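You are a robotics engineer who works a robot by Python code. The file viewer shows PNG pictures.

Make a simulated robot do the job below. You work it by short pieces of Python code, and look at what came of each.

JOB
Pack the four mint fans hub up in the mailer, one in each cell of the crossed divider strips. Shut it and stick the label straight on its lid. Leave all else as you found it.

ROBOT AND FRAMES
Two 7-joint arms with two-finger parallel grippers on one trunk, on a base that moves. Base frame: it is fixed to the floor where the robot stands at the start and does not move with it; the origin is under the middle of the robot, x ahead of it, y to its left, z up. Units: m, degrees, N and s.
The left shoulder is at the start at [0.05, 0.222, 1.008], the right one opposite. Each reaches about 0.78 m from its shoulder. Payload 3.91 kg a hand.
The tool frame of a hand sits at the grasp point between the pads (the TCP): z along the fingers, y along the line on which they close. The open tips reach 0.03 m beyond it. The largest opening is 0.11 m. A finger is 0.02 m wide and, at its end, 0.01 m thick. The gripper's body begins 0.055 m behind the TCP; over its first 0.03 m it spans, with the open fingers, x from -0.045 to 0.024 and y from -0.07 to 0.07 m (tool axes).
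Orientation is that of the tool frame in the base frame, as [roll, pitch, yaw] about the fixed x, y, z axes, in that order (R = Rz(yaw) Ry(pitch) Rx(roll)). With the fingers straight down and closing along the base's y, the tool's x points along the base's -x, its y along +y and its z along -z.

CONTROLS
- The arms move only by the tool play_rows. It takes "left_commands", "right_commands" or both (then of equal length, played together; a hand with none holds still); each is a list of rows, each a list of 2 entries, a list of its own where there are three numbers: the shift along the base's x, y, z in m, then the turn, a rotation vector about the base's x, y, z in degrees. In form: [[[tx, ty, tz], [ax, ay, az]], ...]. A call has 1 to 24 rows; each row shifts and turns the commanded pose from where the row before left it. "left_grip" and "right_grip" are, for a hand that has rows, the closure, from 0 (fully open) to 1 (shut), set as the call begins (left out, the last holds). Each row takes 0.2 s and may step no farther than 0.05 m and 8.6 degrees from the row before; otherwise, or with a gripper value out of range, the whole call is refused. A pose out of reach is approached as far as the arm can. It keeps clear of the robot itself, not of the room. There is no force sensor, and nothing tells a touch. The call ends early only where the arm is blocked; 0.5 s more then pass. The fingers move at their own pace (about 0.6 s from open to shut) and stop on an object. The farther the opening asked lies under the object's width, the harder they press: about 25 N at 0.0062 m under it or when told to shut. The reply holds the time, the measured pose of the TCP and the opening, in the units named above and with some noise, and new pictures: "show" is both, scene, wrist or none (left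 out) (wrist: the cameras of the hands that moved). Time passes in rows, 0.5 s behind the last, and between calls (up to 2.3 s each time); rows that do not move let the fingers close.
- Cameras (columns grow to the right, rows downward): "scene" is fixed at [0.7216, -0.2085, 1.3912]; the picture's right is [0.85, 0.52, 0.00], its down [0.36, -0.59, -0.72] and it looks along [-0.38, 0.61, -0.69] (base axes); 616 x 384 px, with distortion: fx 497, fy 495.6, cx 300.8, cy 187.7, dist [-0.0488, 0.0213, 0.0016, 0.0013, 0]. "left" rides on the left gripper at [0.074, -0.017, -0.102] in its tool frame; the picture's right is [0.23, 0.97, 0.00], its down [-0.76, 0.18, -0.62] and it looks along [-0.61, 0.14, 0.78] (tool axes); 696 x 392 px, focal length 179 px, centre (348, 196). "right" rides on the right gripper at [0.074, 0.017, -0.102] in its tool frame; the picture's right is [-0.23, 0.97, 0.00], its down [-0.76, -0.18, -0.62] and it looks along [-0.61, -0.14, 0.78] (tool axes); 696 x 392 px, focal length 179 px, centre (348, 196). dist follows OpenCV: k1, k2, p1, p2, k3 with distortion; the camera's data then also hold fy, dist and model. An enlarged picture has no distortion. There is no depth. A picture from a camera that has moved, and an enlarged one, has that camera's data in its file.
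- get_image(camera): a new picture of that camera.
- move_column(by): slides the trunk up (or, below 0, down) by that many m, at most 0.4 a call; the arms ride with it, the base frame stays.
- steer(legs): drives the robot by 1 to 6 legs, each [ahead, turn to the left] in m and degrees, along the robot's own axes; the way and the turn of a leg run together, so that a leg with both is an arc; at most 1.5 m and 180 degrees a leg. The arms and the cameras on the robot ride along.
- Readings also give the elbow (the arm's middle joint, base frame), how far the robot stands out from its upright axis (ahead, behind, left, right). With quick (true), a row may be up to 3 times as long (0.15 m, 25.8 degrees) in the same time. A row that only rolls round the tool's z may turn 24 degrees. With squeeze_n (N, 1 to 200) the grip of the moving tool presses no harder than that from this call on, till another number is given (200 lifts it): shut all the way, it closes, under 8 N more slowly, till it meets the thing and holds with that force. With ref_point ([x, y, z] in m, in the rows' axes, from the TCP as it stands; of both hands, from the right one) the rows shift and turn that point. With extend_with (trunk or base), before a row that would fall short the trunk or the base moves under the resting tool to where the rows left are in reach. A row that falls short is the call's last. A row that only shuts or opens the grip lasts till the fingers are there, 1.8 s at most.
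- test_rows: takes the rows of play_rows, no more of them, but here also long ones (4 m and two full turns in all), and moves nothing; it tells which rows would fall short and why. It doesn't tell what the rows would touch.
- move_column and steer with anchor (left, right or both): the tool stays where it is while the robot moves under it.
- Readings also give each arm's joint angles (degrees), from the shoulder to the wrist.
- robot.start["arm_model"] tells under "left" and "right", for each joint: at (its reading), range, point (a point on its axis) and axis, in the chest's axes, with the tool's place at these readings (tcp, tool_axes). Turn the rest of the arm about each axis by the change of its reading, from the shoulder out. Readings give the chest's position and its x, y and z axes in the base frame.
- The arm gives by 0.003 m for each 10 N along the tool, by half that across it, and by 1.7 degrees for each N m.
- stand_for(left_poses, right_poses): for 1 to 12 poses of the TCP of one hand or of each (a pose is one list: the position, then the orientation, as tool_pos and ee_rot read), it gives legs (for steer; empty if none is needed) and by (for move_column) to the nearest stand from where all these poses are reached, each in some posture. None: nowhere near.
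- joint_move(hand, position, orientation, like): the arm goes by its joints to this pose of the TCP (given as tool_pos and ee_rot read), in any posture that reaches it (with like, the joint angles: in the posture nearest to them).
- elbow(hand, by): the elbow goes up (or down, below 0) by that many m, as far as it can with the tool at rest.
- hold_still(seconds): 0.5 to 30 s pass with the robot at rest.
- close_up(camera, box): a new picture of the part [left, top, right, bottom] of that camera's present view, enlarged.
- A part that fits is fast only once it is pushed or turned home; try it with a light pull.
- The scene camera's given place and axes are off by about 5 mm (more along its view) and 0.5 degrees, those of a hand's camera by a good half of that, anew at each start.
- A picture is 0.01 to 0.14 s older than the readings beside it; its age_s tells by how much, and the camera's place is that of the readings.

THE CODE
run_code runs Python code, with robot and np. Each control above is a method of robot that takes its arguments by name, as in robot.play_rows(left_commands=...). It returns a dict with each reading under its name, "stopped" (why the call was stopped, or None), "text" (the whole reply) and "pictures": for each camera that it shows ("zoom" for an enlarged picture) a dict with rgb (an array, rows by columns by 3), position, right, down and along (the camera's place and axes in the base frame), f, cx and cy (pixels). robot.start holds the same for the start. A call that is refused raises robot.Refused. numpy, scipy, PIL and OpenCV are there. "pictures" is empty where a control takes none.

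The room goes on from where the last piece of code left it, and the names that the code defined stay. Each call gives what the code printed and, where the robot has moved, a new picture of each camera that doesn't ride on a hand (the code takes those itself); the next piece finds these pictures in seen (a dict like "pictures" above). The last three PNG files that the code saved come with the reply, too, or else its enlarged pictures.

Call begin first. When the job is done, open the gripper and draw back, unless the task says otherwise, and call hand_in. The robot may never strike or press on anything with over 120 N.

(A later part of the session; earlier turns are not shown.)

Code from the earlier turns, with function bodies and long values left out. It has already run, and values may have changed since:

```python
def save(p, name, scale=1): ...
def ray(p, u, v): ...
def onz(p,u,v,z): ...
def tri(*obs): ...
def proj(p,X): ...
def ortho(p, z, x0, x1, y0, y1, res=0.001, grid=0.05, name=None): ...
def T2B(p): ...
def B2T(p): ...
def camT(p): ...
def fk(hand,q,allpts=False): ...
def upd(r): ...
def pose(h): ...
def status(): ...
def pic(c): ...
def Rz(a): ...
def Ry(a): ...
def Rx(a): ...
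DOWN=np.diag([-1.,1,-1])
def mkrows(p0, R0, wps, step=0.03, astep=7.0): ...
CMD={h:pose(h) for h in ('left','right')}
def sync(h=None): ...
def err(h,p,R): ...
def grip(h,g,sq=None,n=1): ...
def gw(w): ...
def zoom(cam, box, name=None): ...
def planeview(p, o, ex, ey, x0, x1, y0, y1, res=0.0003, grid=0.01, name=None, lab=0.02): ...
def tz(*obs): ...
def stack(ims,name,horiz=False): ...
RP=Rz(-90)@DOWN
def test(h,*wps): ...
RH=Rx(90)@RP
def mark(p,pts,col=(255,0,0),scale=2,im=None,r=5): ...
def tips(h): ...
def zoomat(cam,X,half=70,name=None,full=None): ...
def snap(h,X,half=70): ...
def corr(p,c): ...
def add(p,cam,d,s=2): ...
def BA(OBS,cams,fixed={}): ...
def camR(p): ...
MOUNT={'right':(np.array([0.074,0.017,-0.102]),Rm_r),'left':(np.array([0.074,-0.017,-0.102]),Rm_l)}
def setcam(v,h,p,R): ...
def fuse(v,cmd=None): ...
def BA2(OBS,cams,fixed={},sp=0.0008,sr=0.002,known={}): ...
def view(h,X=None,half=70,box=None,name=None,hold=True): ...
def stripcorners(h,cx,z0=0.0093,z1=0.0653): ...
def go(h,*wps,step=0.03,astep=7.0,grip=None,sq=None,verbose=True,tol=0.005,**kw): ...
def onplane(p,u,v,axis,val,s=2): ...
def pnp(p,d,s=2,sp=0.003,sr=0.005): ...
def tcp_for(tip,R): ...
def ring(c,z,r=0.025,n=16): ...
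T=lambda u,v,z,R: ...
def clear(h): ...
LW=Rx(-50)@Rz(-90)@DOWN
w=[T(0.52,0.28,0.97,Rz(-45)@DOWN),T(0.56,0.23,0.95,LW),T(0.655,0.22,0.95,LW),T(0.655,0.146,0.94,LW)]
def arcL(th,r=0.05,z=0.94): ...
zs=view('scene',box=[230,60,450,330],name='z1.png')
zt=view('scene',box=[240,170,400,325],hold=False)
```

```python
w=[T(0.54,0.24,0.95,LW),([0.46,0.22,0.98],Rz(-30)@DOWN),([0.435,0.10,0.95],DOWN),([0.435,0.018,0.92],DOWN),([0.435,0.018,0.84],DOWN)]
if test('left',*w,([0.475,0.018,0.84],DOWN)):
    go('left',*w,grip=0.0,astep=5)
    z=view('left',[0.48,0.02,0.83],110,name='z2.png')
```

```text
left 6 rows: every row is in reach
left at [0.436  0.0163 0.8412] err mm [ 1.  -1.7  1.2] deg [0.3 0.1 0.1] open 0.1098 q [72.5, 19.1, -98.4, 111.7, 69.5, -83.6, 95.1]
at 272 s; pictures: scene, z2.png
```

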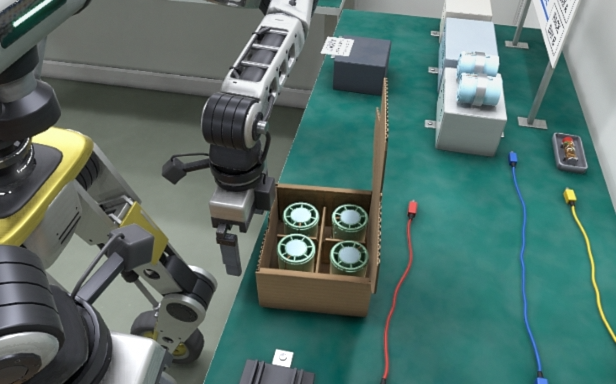

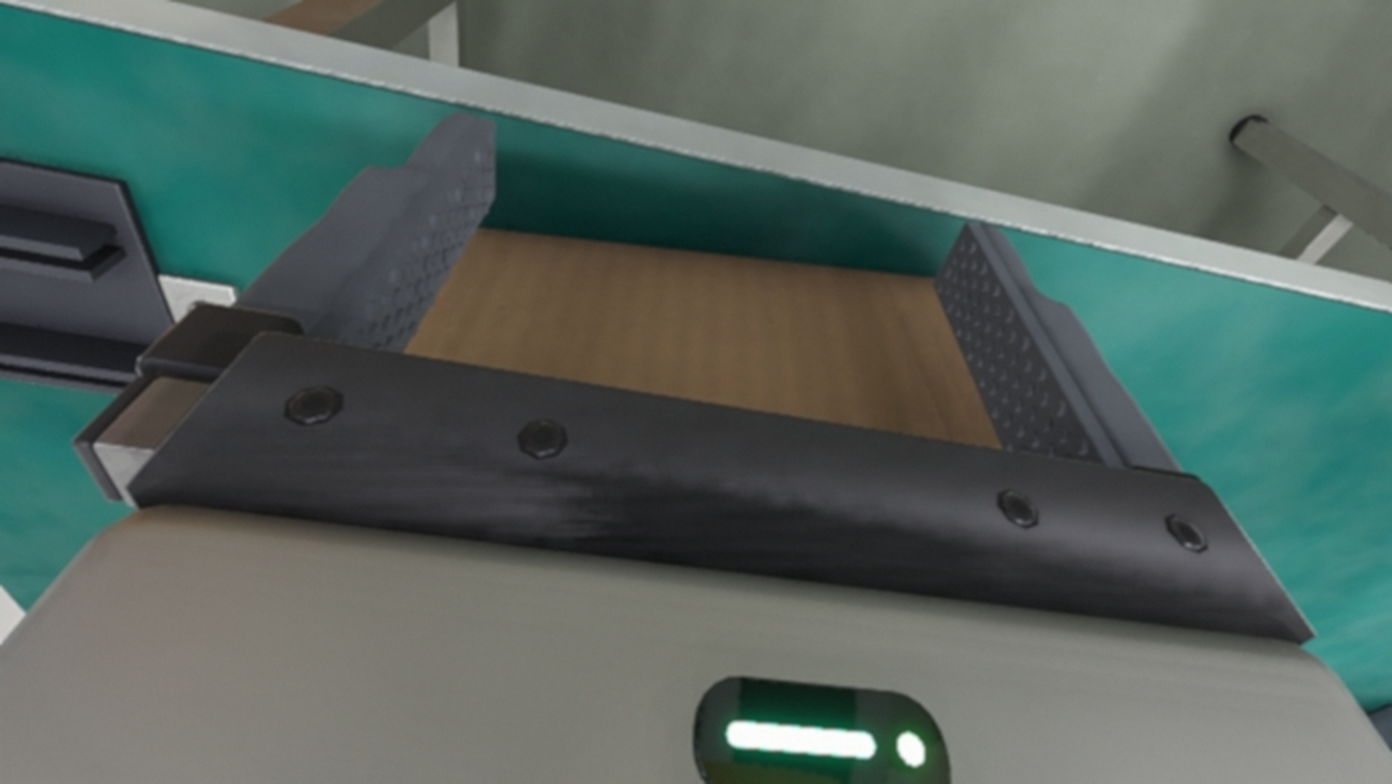

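```python
go('left',([0.478,0.018,0.84],DOWN),step=0.006)
go('left',([0.445,0.018,0.84],DOWN),([0.44,0.018,0.93],DOWN),step=0.02)
zl=view('left',[0.55,0.02,0.86],100,name='z2.png')
go('left',([0.46,0.26,0.98],Rz(-30)@DOWN))
zt=view('scene',box=[240,165,400,325])
planeview(zt,[0,0,0.861],[0,-1,0],[1,0,0],-0.13,0.08,0.46,0.66,0.00025,grid=0.005,lab=0.01,name='o1.png')
zs=view('scene',box=[300,60,450,310],name='z1.png',hold=False)
```

```text
left at [0.479  0.0152 0.842 ] err mm [ 1.  -2.8  2. ] deg [0.2 0.  0.2] open 0.1098 q [74.7, 18.5, -97.5, 103.6, 72.9, -81.9, 87.5]
left at [0.4417 0.0175 0.9304] err mm [ 1.7 -0.5  0.4] deg [ 0.1 -0.1  0.2] open 0.1098 q [82.4, 19.9, -89.9, 116.3, 82.6, -91.0, 96.5]
left at [0.4614 0.258  0.9812] err mm [ 1.4 -2.   1.2] deg [-0.2  0.   0.4] open 0.1098 q [87.7, 69.3, -84.3, 127.9, 91.6, -93.2, 29.1]
at 279 s; pictures: scene, z2.png, o1.png, z1.png
```

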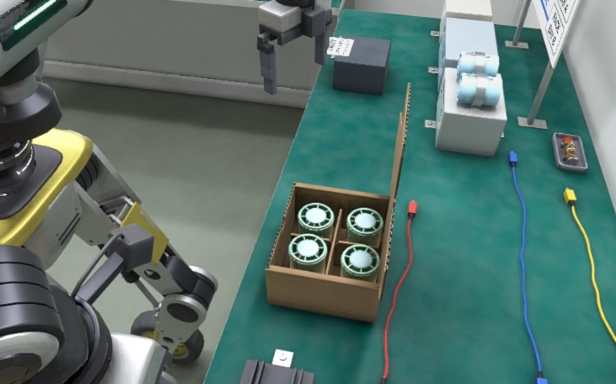

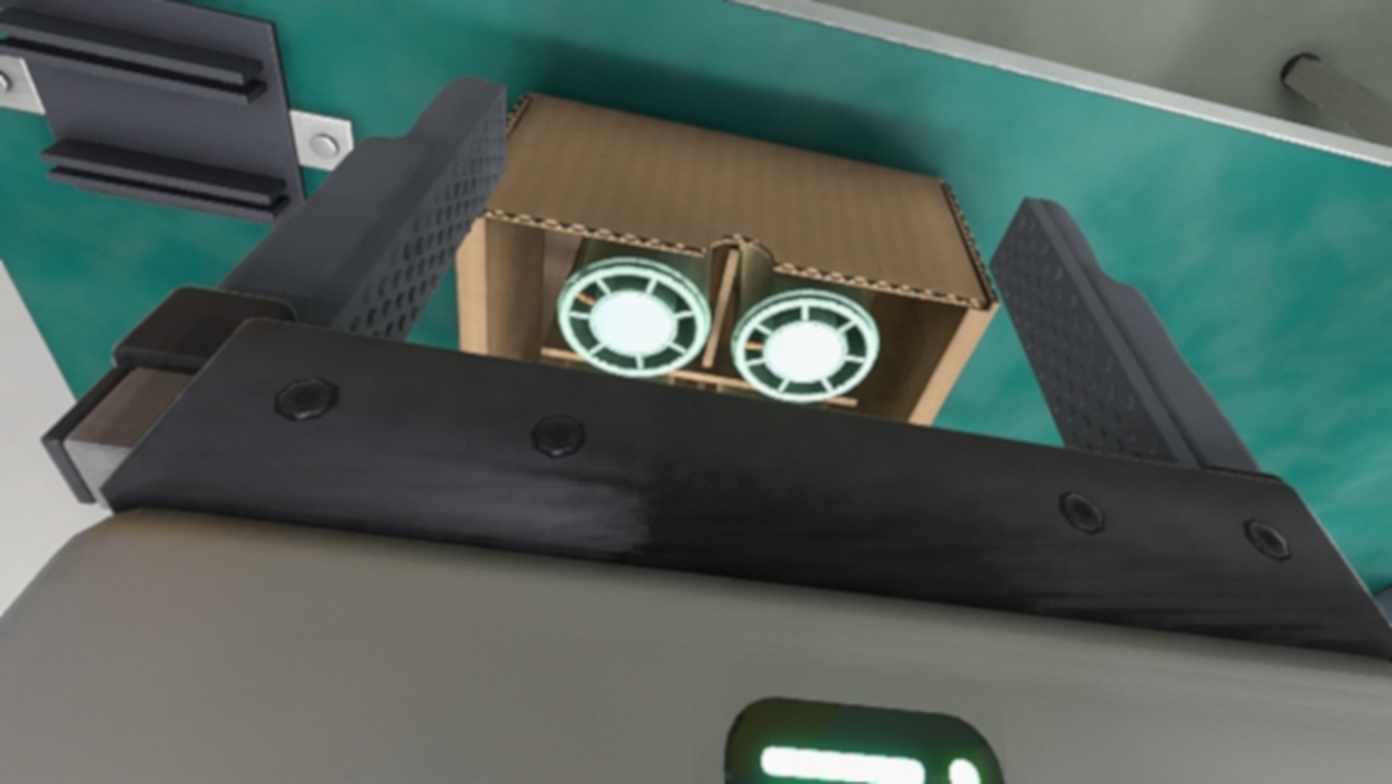

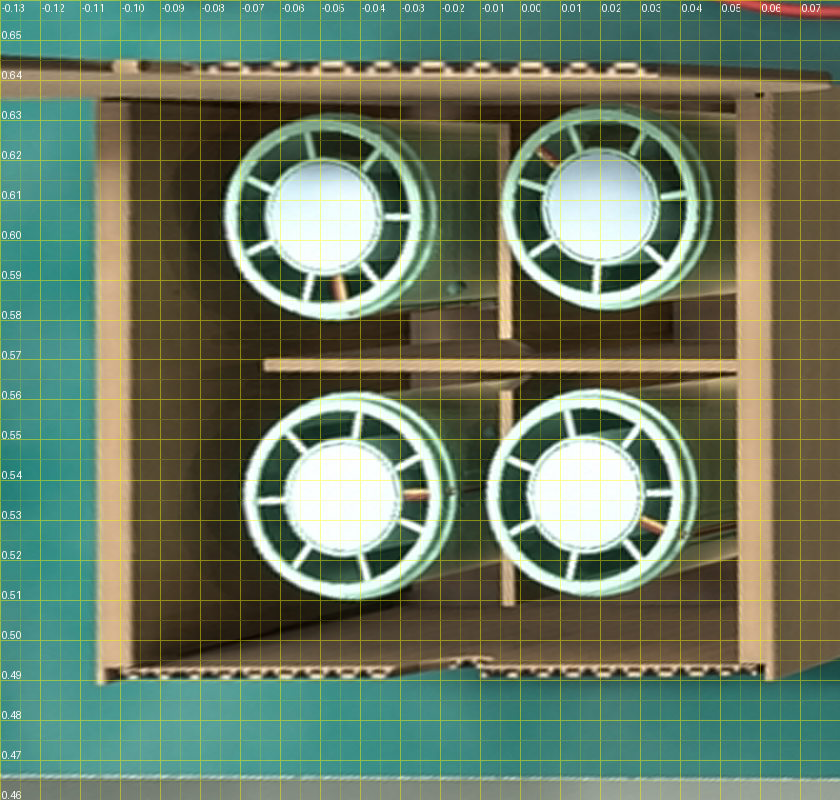

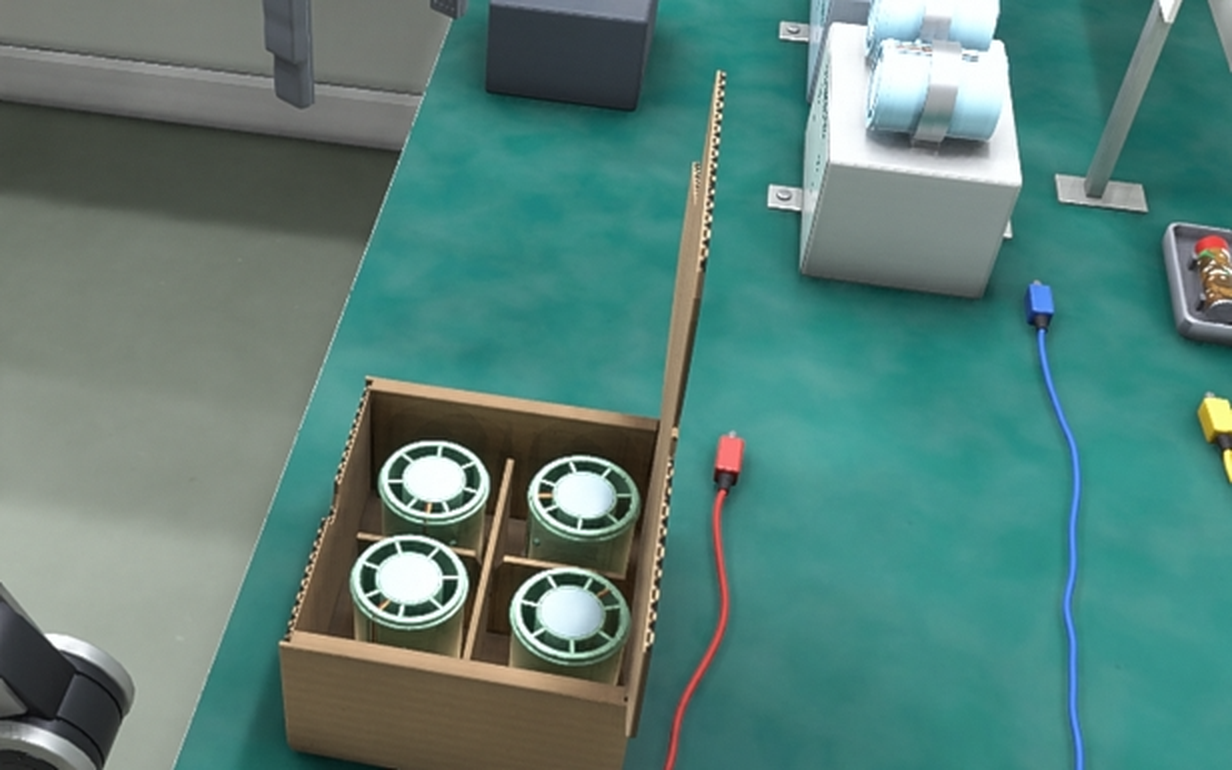

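```python
UH=0.638; VC=0.0213
w=[([0.50,-0.27,1.04],Rx(45)@RP),([0.60,-0.16,1.04],RH),([UH,-0.11,1.04],RH)]
if test('right',*w,([UH,-0.034,1.04],RH)):
    go('right',*w,grip=gw(0.035),astep=6)
    go('right',([UH,-0.06,1.04],RH),step=0.015)
    z=view('right',[UH,-0.02,1.03],90,name='z2.png')
    zs=view('scene',[UH,-0.03,1.04],50,name='z1.png',hold=False)
```

```text
right 4 rows: every row is in reach
right at [ 0.6372 -0.1096  1.0374] err mm [-0.8  0.4 -2.6] deg [ 0.1 -0.3  0.1] open 0.0344 q [71.3, 45.5, -82.5, 74.5, -5.9, 61.5, -100.7]
right at [ 0.639 -0.06   1.039] err mm [ 1. -0. -1.] deg [ 0.1 -0.5  0.1] open 0.0344 q [71.1, 40.6, -82.0, 76.5, -7.4, 54.8, -99.8]
at 285 s; pictures: scene, z2.png, z1.png
```

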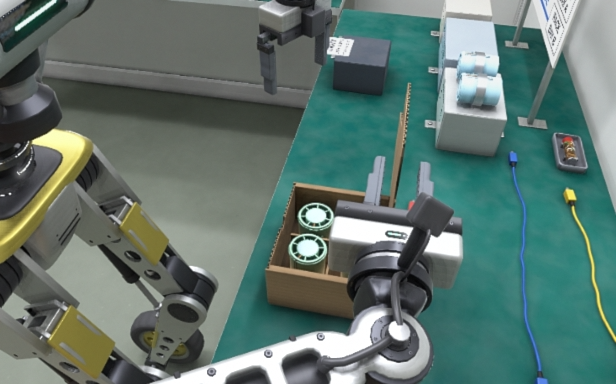

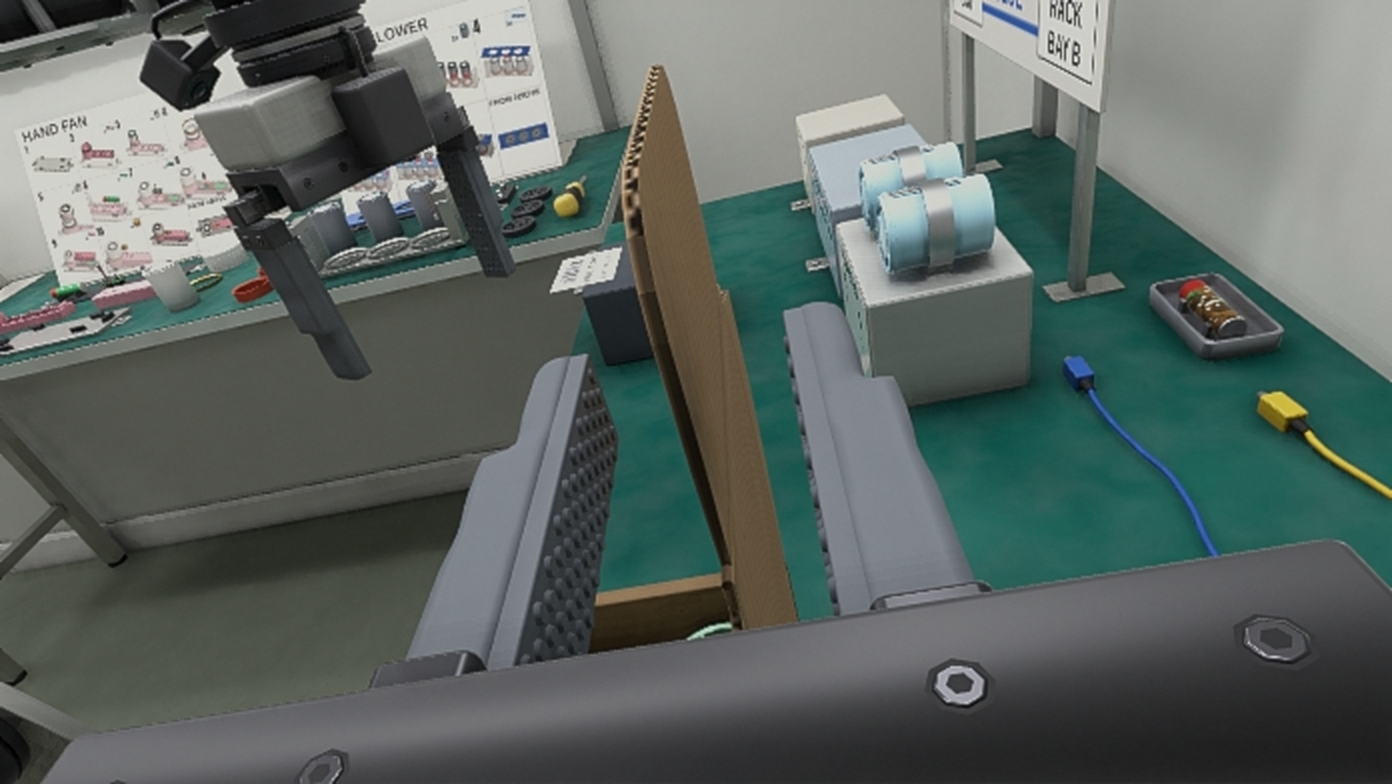

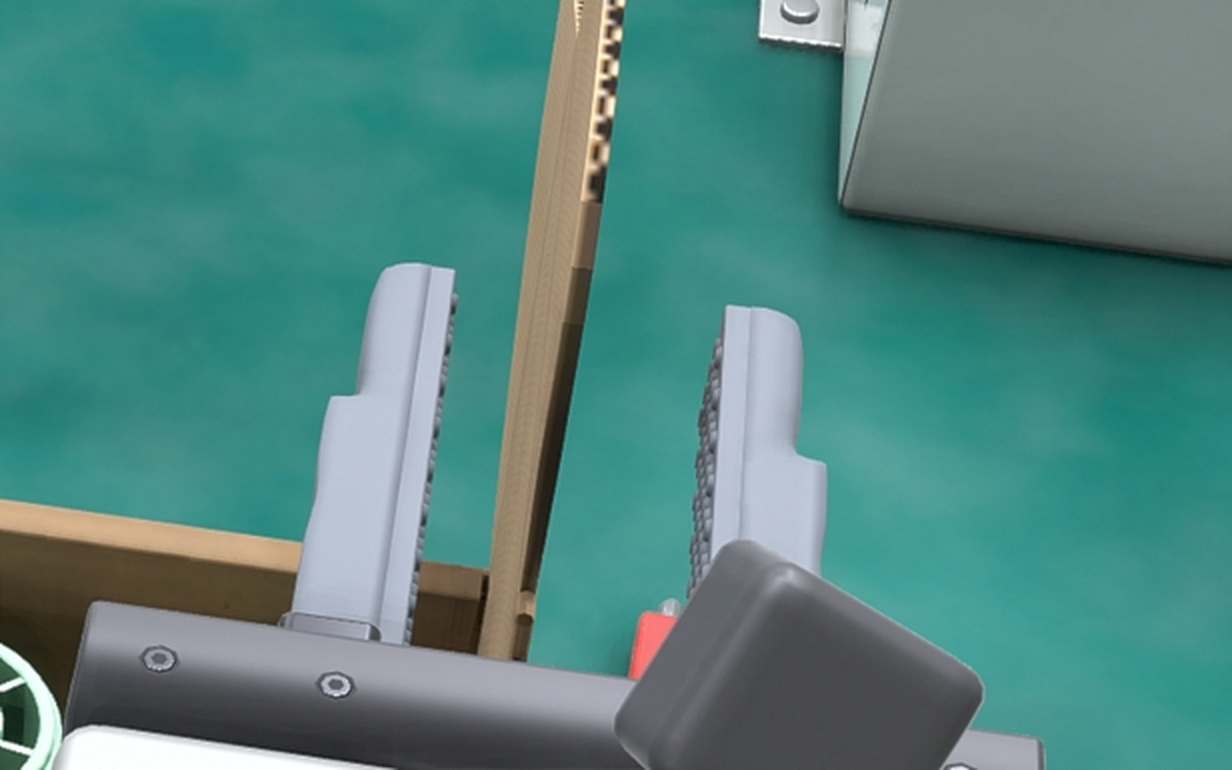

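```python
go('right',([0.637,-0.034,1.04],RH),step=0.012)
grip('right',gw(0.012),n=1); grip('right',1.0,n=2)
LF0=Rx(-45)@Rz(-90)@DOWN
def forkL(th,back=0.0,w0=0.028,z=0.925,uh=0.637,vc=VC+0.0715):
    R=Rz(th)@LF0; tip=np.array([uh,vc,z])+w0*(Rz(th)@[0,1,0])-back*R[:,2]
    return (tcp_for(tip,R),R)
w=[T(0.56,0.24,1.0,LF0),forkL(6,0.085),forkL(6,0.05)]
ok=test('left',*w,forkL(6),*[forkL(a) for a in (30,60,90,110,120,130,140)])
go('left',*w,grip=gw(0.03),astep=6)
z=view('left',[0.635,0.13,0.94],90,name='z2.png')
zs=view('scene',[0.635,0.13,0.96],50,name='z1.png',hold=False)
```

```text
right at [ 0.638  -0.0342  1.0388] err mm [ 1.  -0.2 -1.2] deg [ 0.1 -0.3  0.2] open 0.0344 q [71.0, 37.7, -81.9, 76.9, -8.2, 51.5, -99.2]
right opening 0.0116
right opening 0.0022
left 11 rows: every row is in reach
left at [0.6284 0.1755 0.9829] err mm [ 0.3 -1.4  1.3] deg [ 0.1  0.2 -0. ] open 0.0304 q [77.4, 52.5, -78.8, 85.6, 120.3, -64.7, -60.3]
at 292 s; pictures: scene, z2.png, z1.png
```

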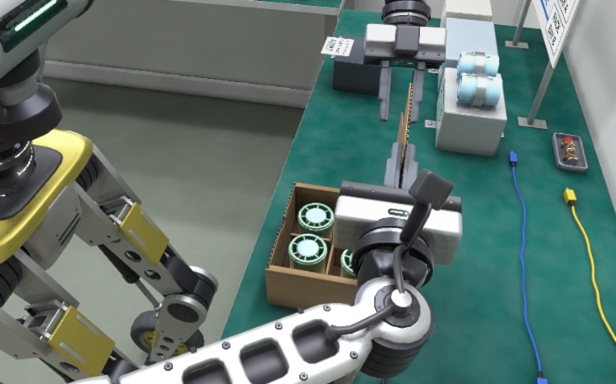

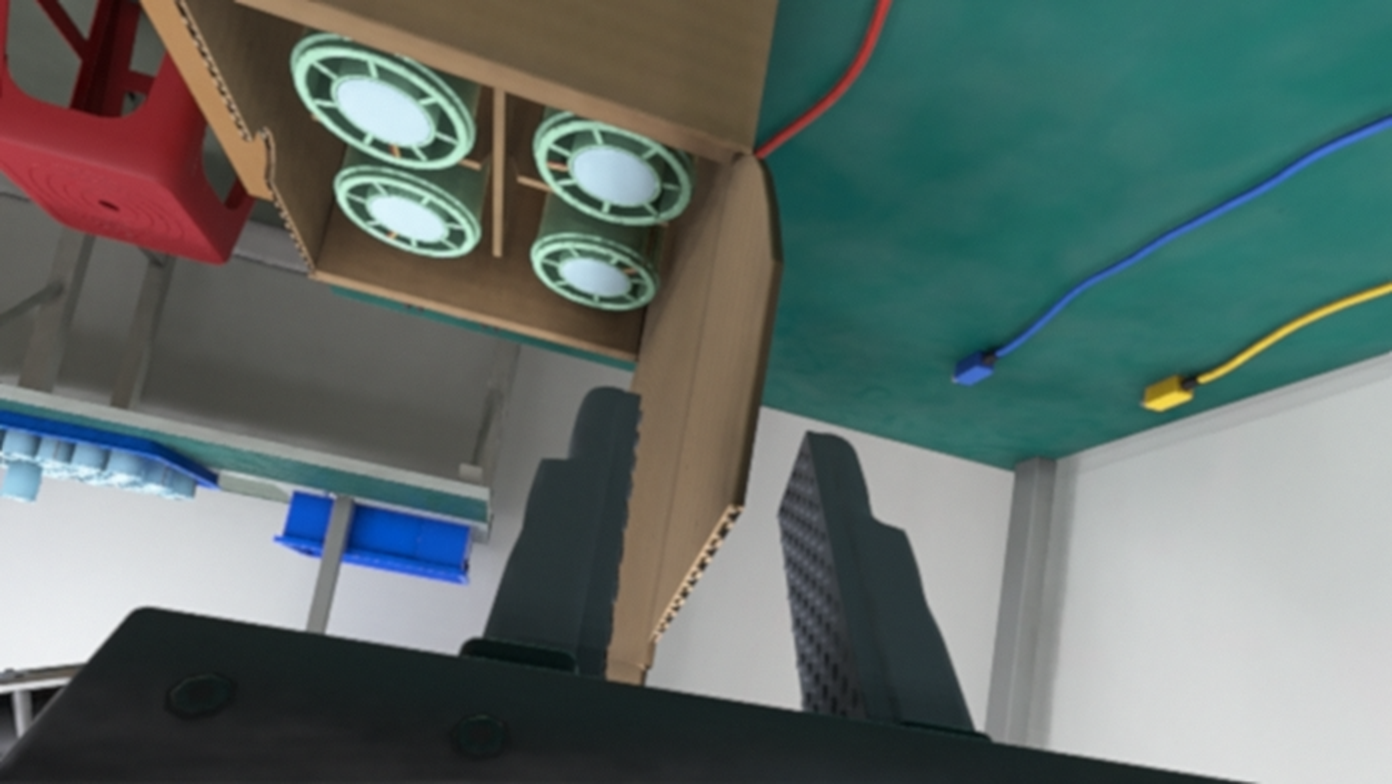

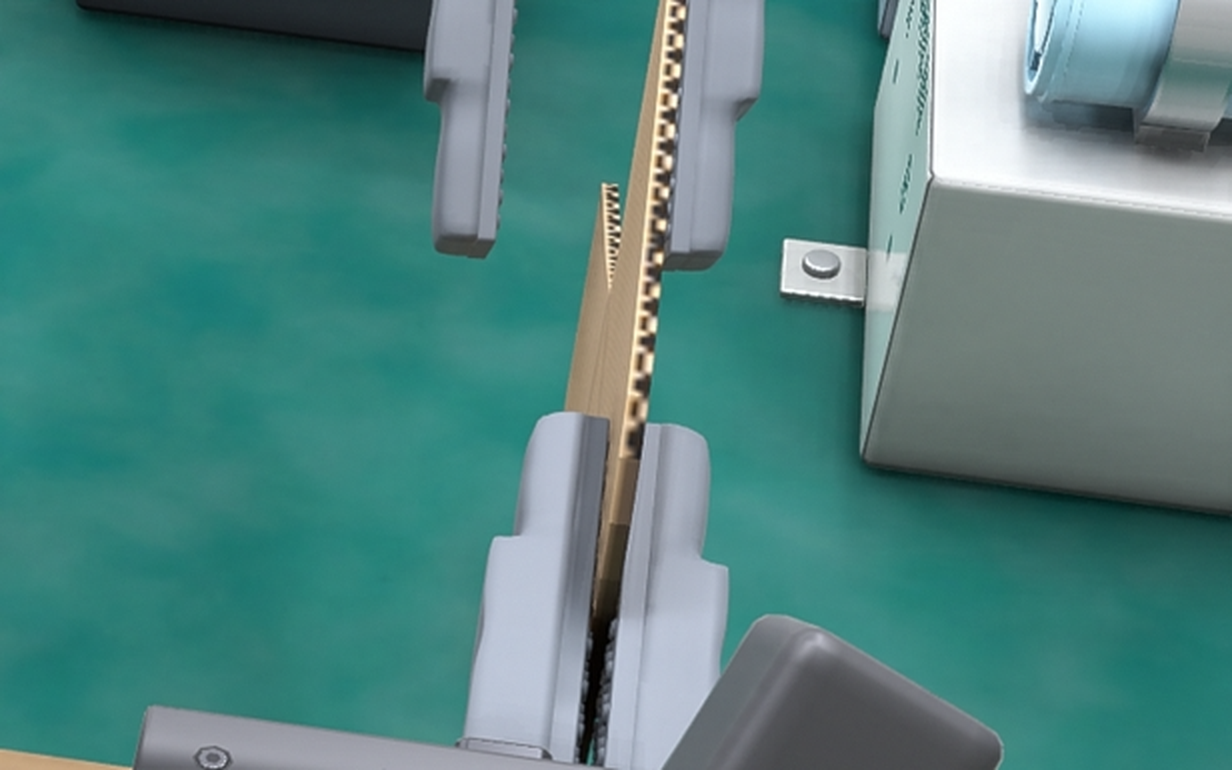

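```python
go('left',forkL(3,0.04),forkL(3),step=0.012)
grip('left',gw(0.0055),n=2)
go('left',*[forkL(a) for a in range(8,46,5)],astep=6)
zs=view('scene',box=[280,50,480,260],name='z1.png')
z=view('left',[0.61,0.09,0.92],110,name='z2.png')
zr=view('right',[0.61,0.09,0.96],80,name='z3.png',hold=False)
```

```text
OFF left [0.6362 0.1382 0.9498] (array([ 0.0017, -0.0037,  0.0036]), array([-0.1156,  0.2766,  0.1169])) [74.0, 46.1, -79.5, 82.2, 118.2, -62.0, -62.3]
Traceback (most recent call last):
  File "code66", line 2, in <module>
    go('left',forkL(3,0.04),forkL(3),step=0.012)
    ~~^^^^^^^^^^^^^^^^^^^^^^^^^^^^^^^^^^^^^^^^^^
  File "code26", line 25, in go
    raise RuntimeError('off aim')
RuntimeError: off aim
at 293 s; pictures: scene
```

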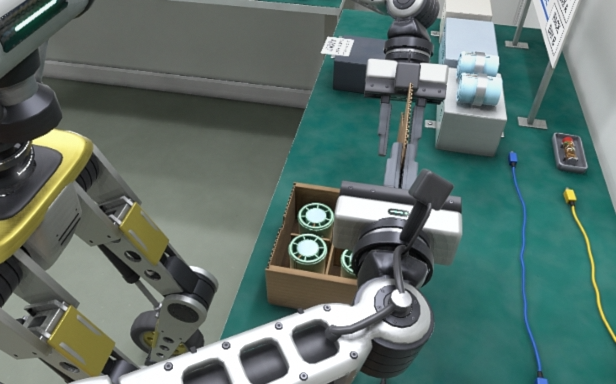

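```python
z=view('left',[0.635,0.13,0.94],90,name='z2.png')
zs=view('scene',[0.635,0.12,0.95],50,name='z1.png',hold=False)
print(err('left',*CMD['left']), z['raw']['position']-(CMD['left'][0]+CMD['left'][1]@MOUNT['left'][0]))
```

```text
(array([ 0.0017, -0.0035,  0.0037]), array([-0.1156,  0.2766,  0.1169])) [ 0.0009 -0.002   0.0022]
at 294 s; pictures: scene, z2.png, z1.png
```

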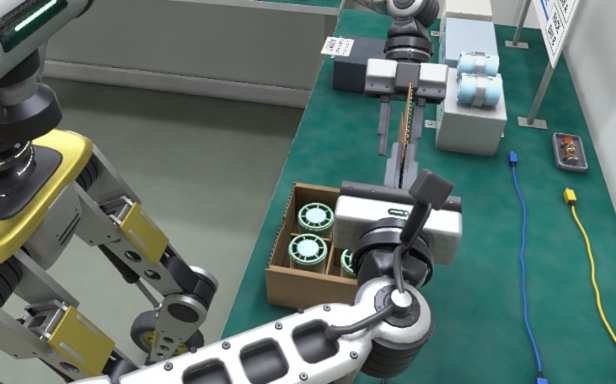

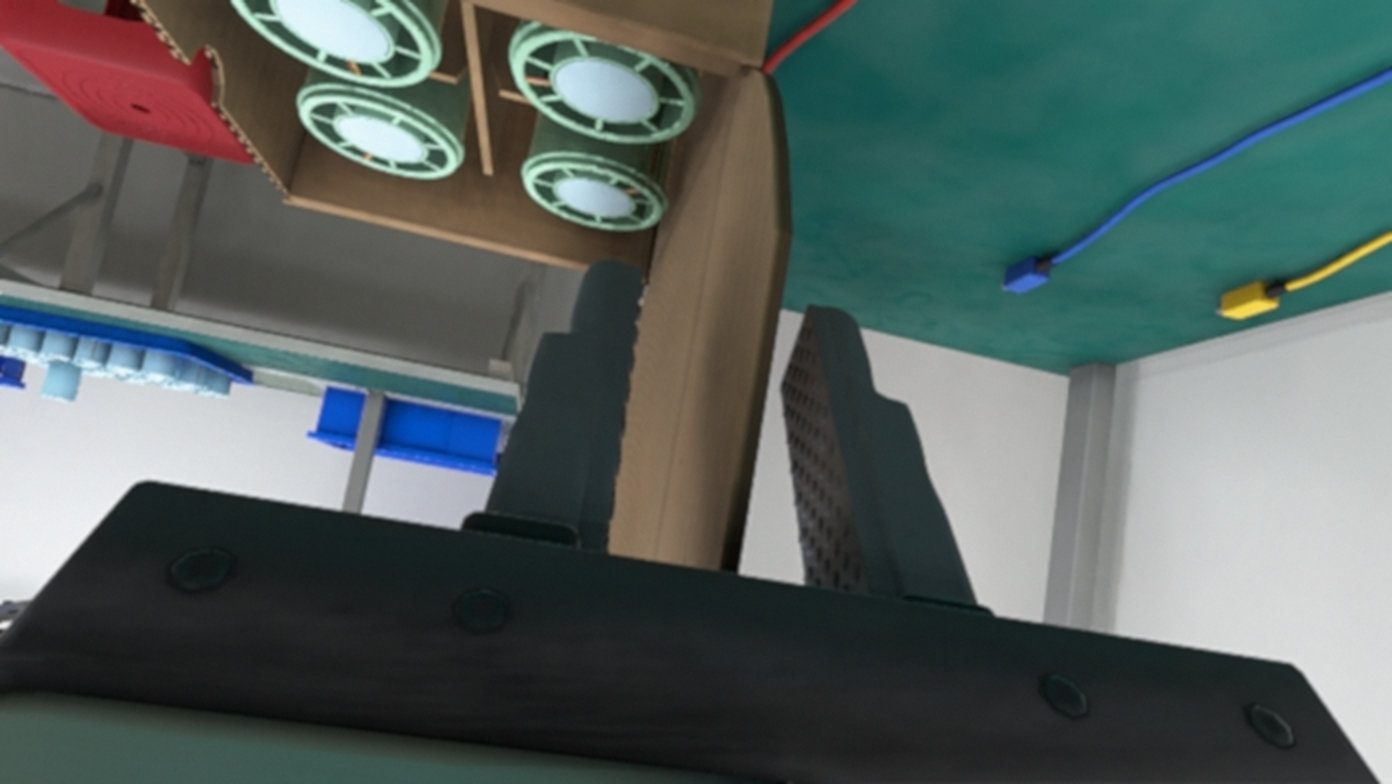

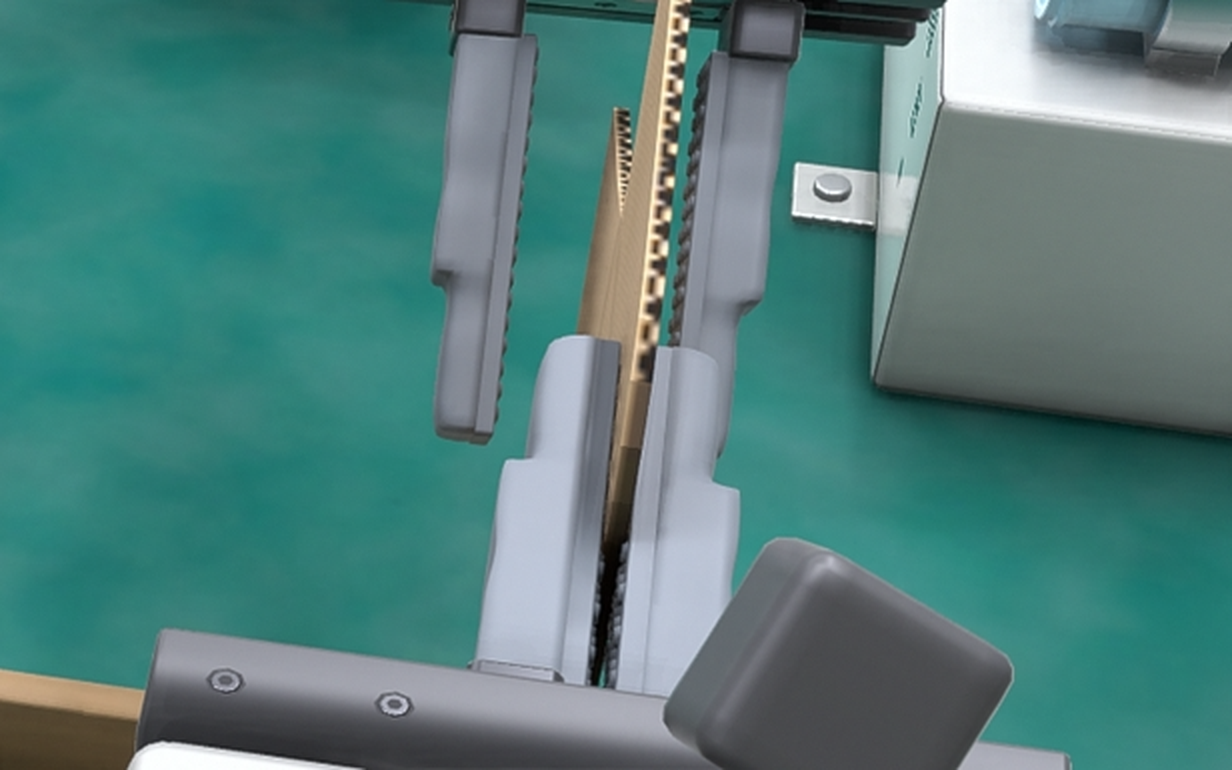

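```python
CMD['left']=(CMD['left'][0]+np.array([0.001,-0.002,0.0015]),CMD['left'][1])
CMD['right']=(CMD['right'][0]+np.array([0.0003,0,-0.0012]),CMD['right'][1])
go('left',forkL(3))
grip('left',gw(0.0055),n=2)
go('left',*[forkL(a) for a in range(8,46,5)],astep=6)
zs=view('scene',box=[280,50,480,260],name='z1.png')
z=view('left',[0.61,0.09,0.92],110,name='z2.png')
zr=view('right',[0.61,0.09,0.96],80,name='z3.png',hold=False)
```

```text
left at [0.6362 0.1424 0.9469] err mm [1.8 0.4 0.7] deg [-0.1  0.3  0.1] open 0.0304 q [73.9, 46.4, -79.4, 82.2, 118.3, -62.1, -62.6]
left opening 0.0047
left at [0.6053 0.1292 0.9466] err mm [1.8 0.4 0.4] deg [ 0.1 -0.1 -0.2] open 0.0049 q [77.3, 56.5, -90.5, 114.0, 66.3, -39.1, 17.8]
at 298 s; pictures: scene, z1.png, z2.png, z3.png
```

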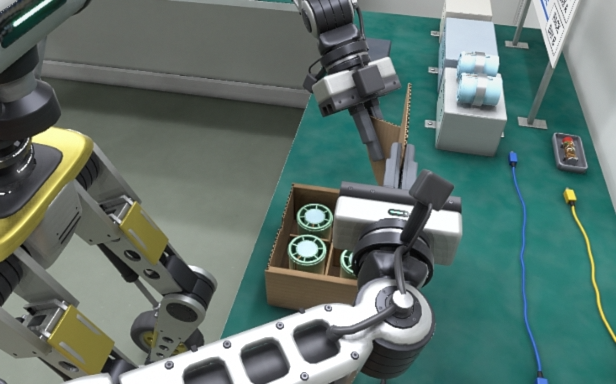

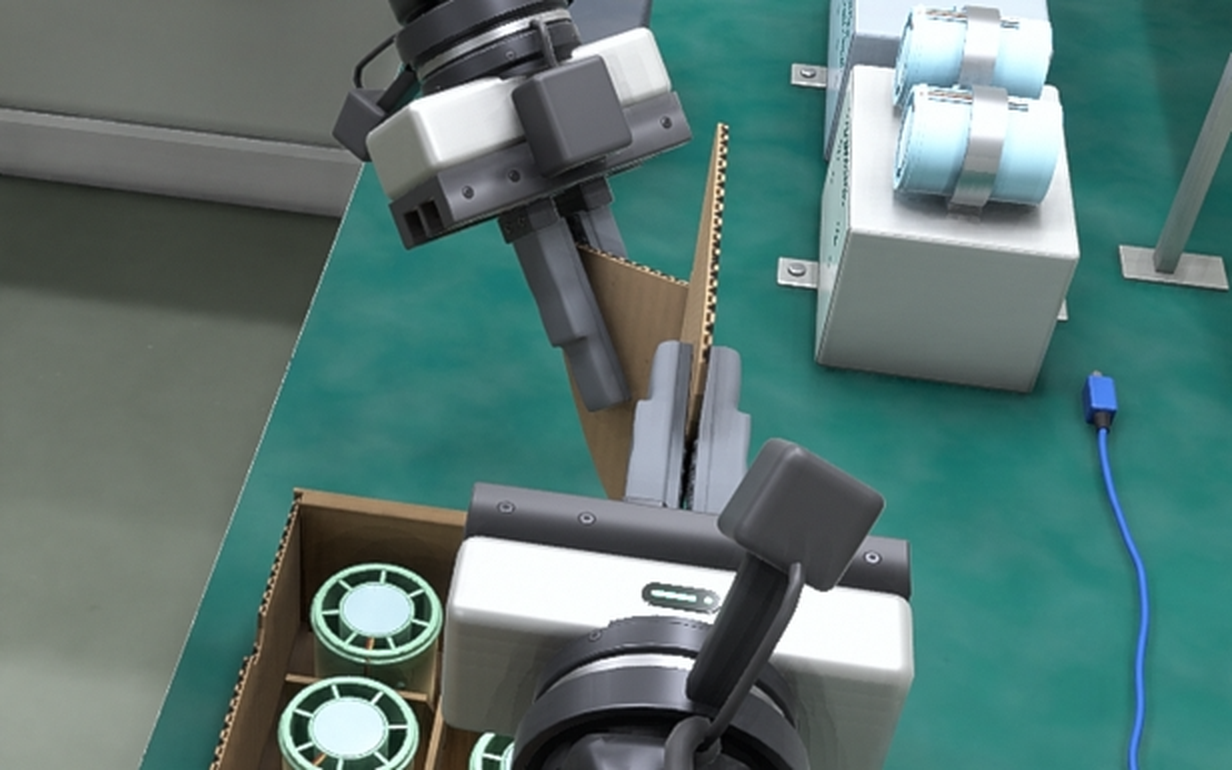

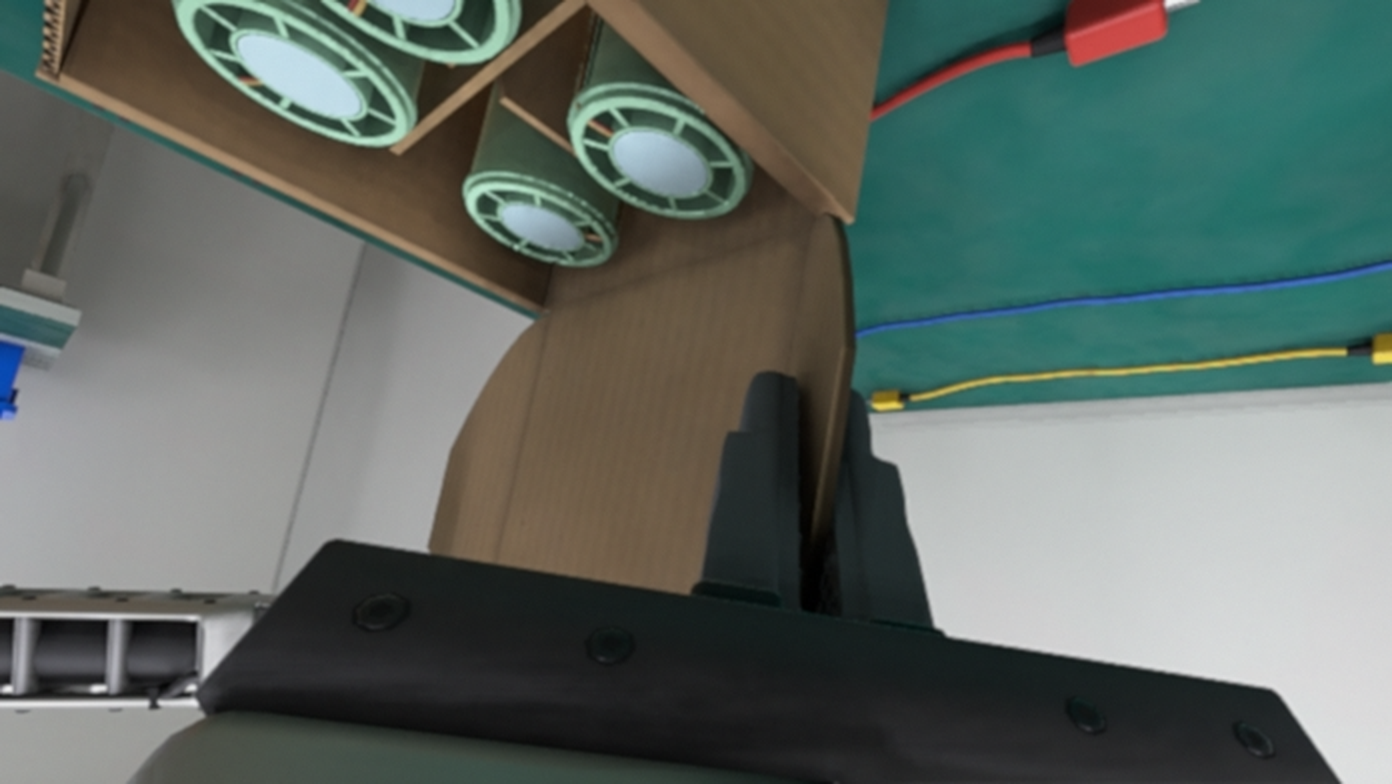

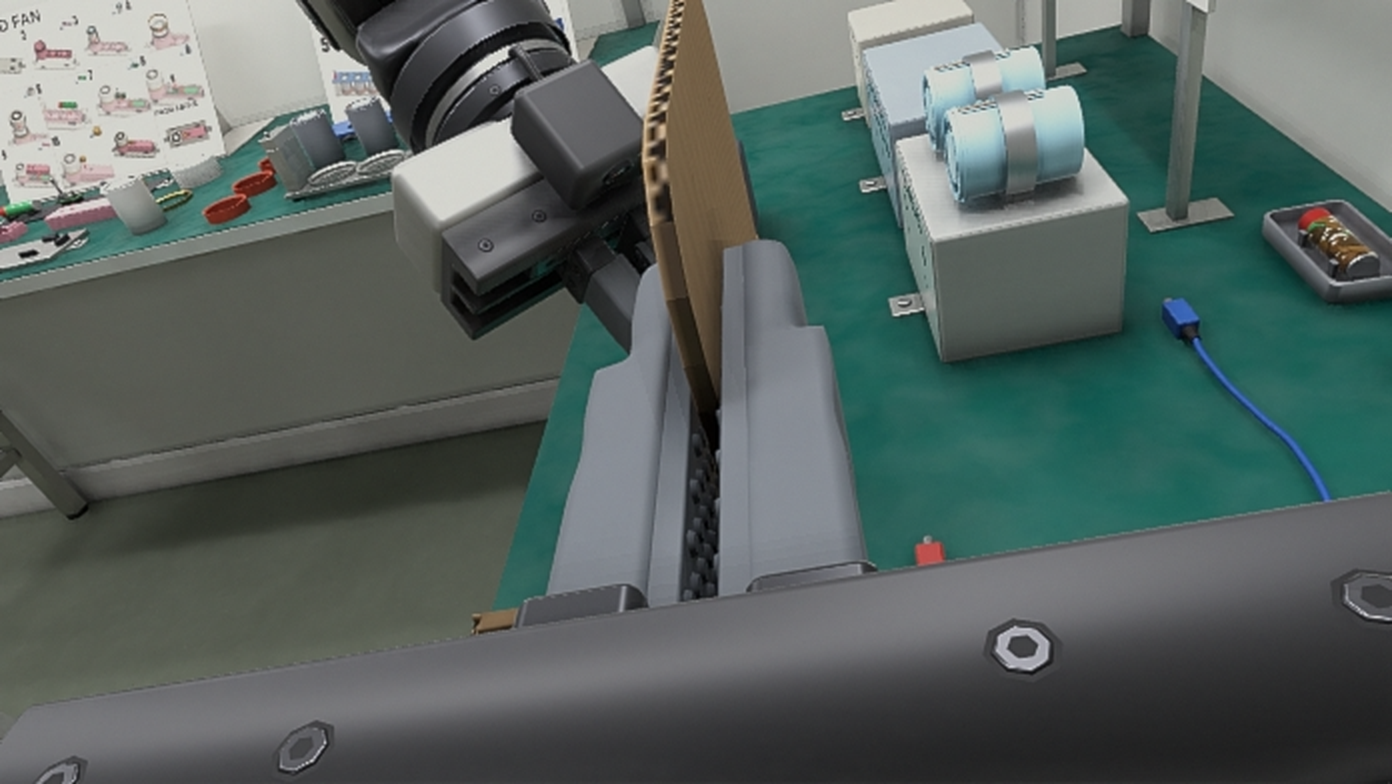

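```python
go('left',*[forkL(a) for a in range(48,101,4)],astep=6)
zs=view('scene',box=[280,50,480,260],name='z1.png')
grip('left',gw(0.05),n=2)
zs=view('scene',box=[280,50,480,260],name='z2.png')
z=view('left',[0.61,0.09,0.92],110,name='z3.png')
```

```text
left at [0.5882 0.0831 0.9463] err mm [-0.4 -1.1  0.1] deg [-0.3  0.3 -0. ] open 0.0046 q [70.6, 28.7, -84.9, 117.5, 28.1, -97.9, 92.7]
left opening 0.0503
at 304 s; pictures: scene, z1.png, z2.png, z3.png
```

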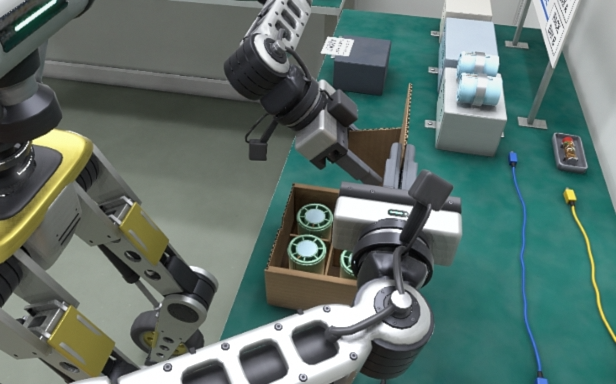

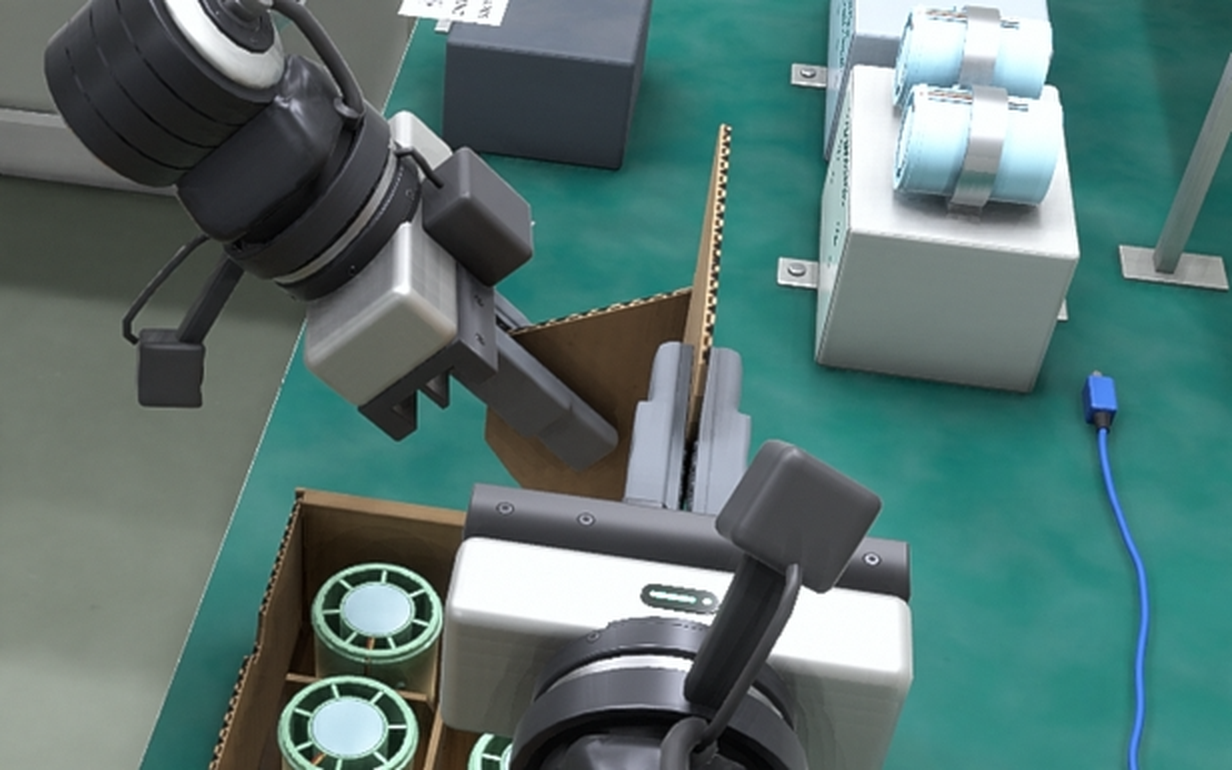

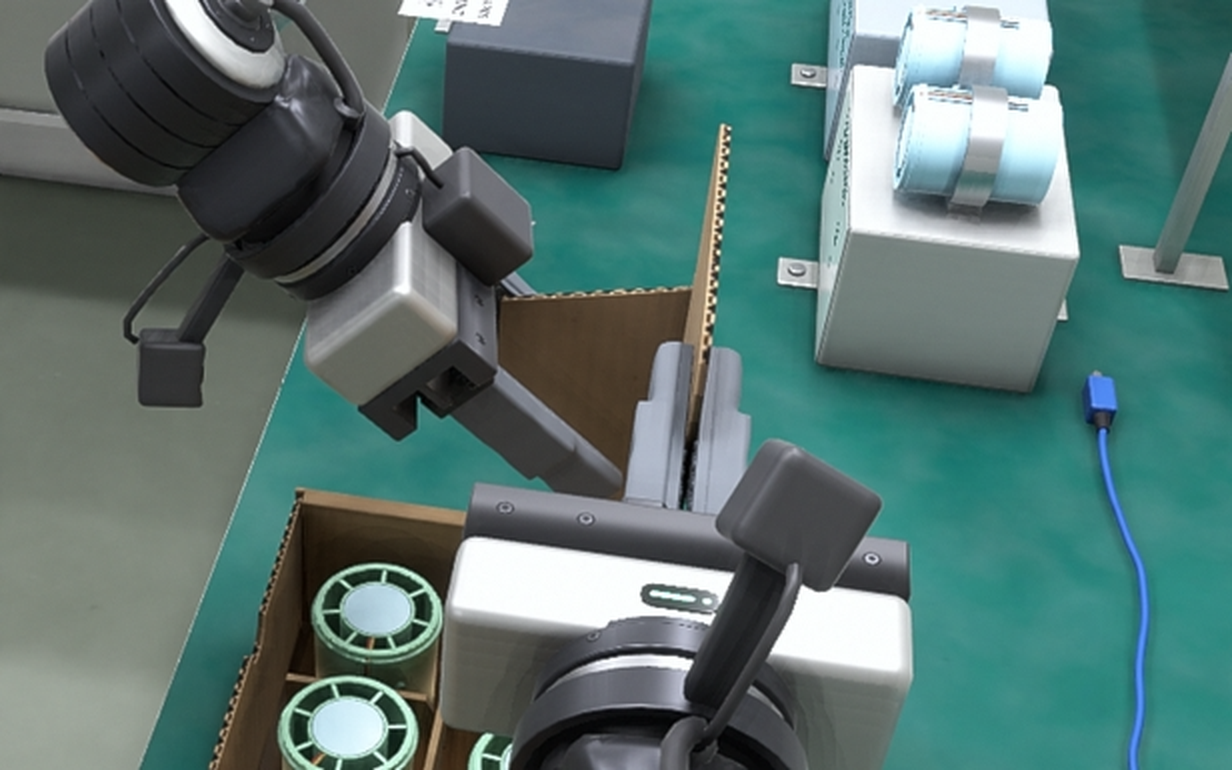

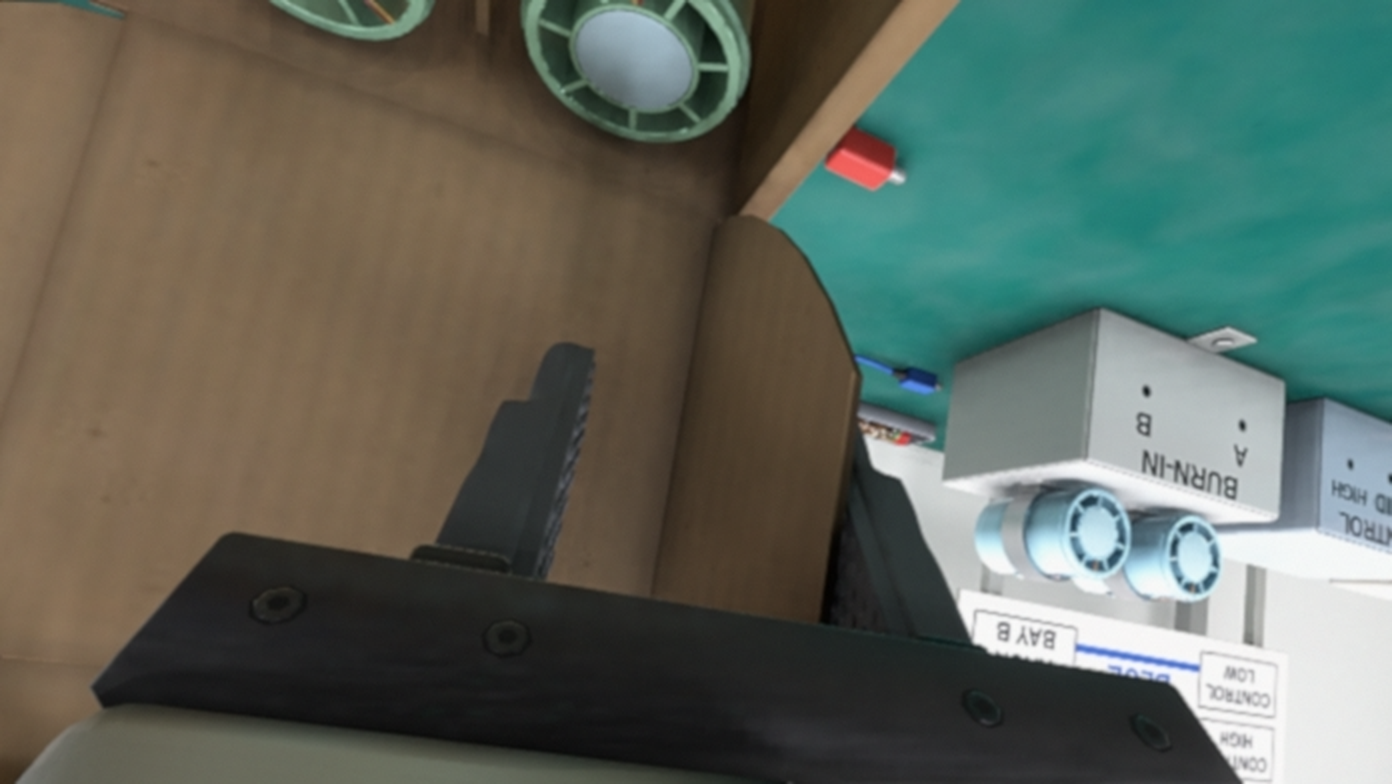

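```python
def wingang(p,u,v,side=1,s=2,uh=0.637,vc=None,z=0.9705):
    X=onplane(p,u,v,2,z,s); vc=VC+side*0.0715 if vc is None else vc
    d=X[:2]-[uh,vc]; return np.degrees(np.arctan2(-d[0],side*d[1])), np.linalg.norm(d)
print(wingang(zs,500,297), wingang(zs,511,331))
grip('left',0.0,n=2)
upd(robot.hold_still(seconds=2))
zs=view('scene',box=[280,50,480,260],name='z2.png')
z=view('left',[0.61,0.09,0.92],110,name='z3.png')
```

```text
(np.float64(77.70894673141426), np.float64(0.07196276664106802)) (np.float64(93.62273469986322), np.float64(0.06353896593400668))
left opening 0.11
at 308 s; pictures: scene, z2.png, z3.png
```

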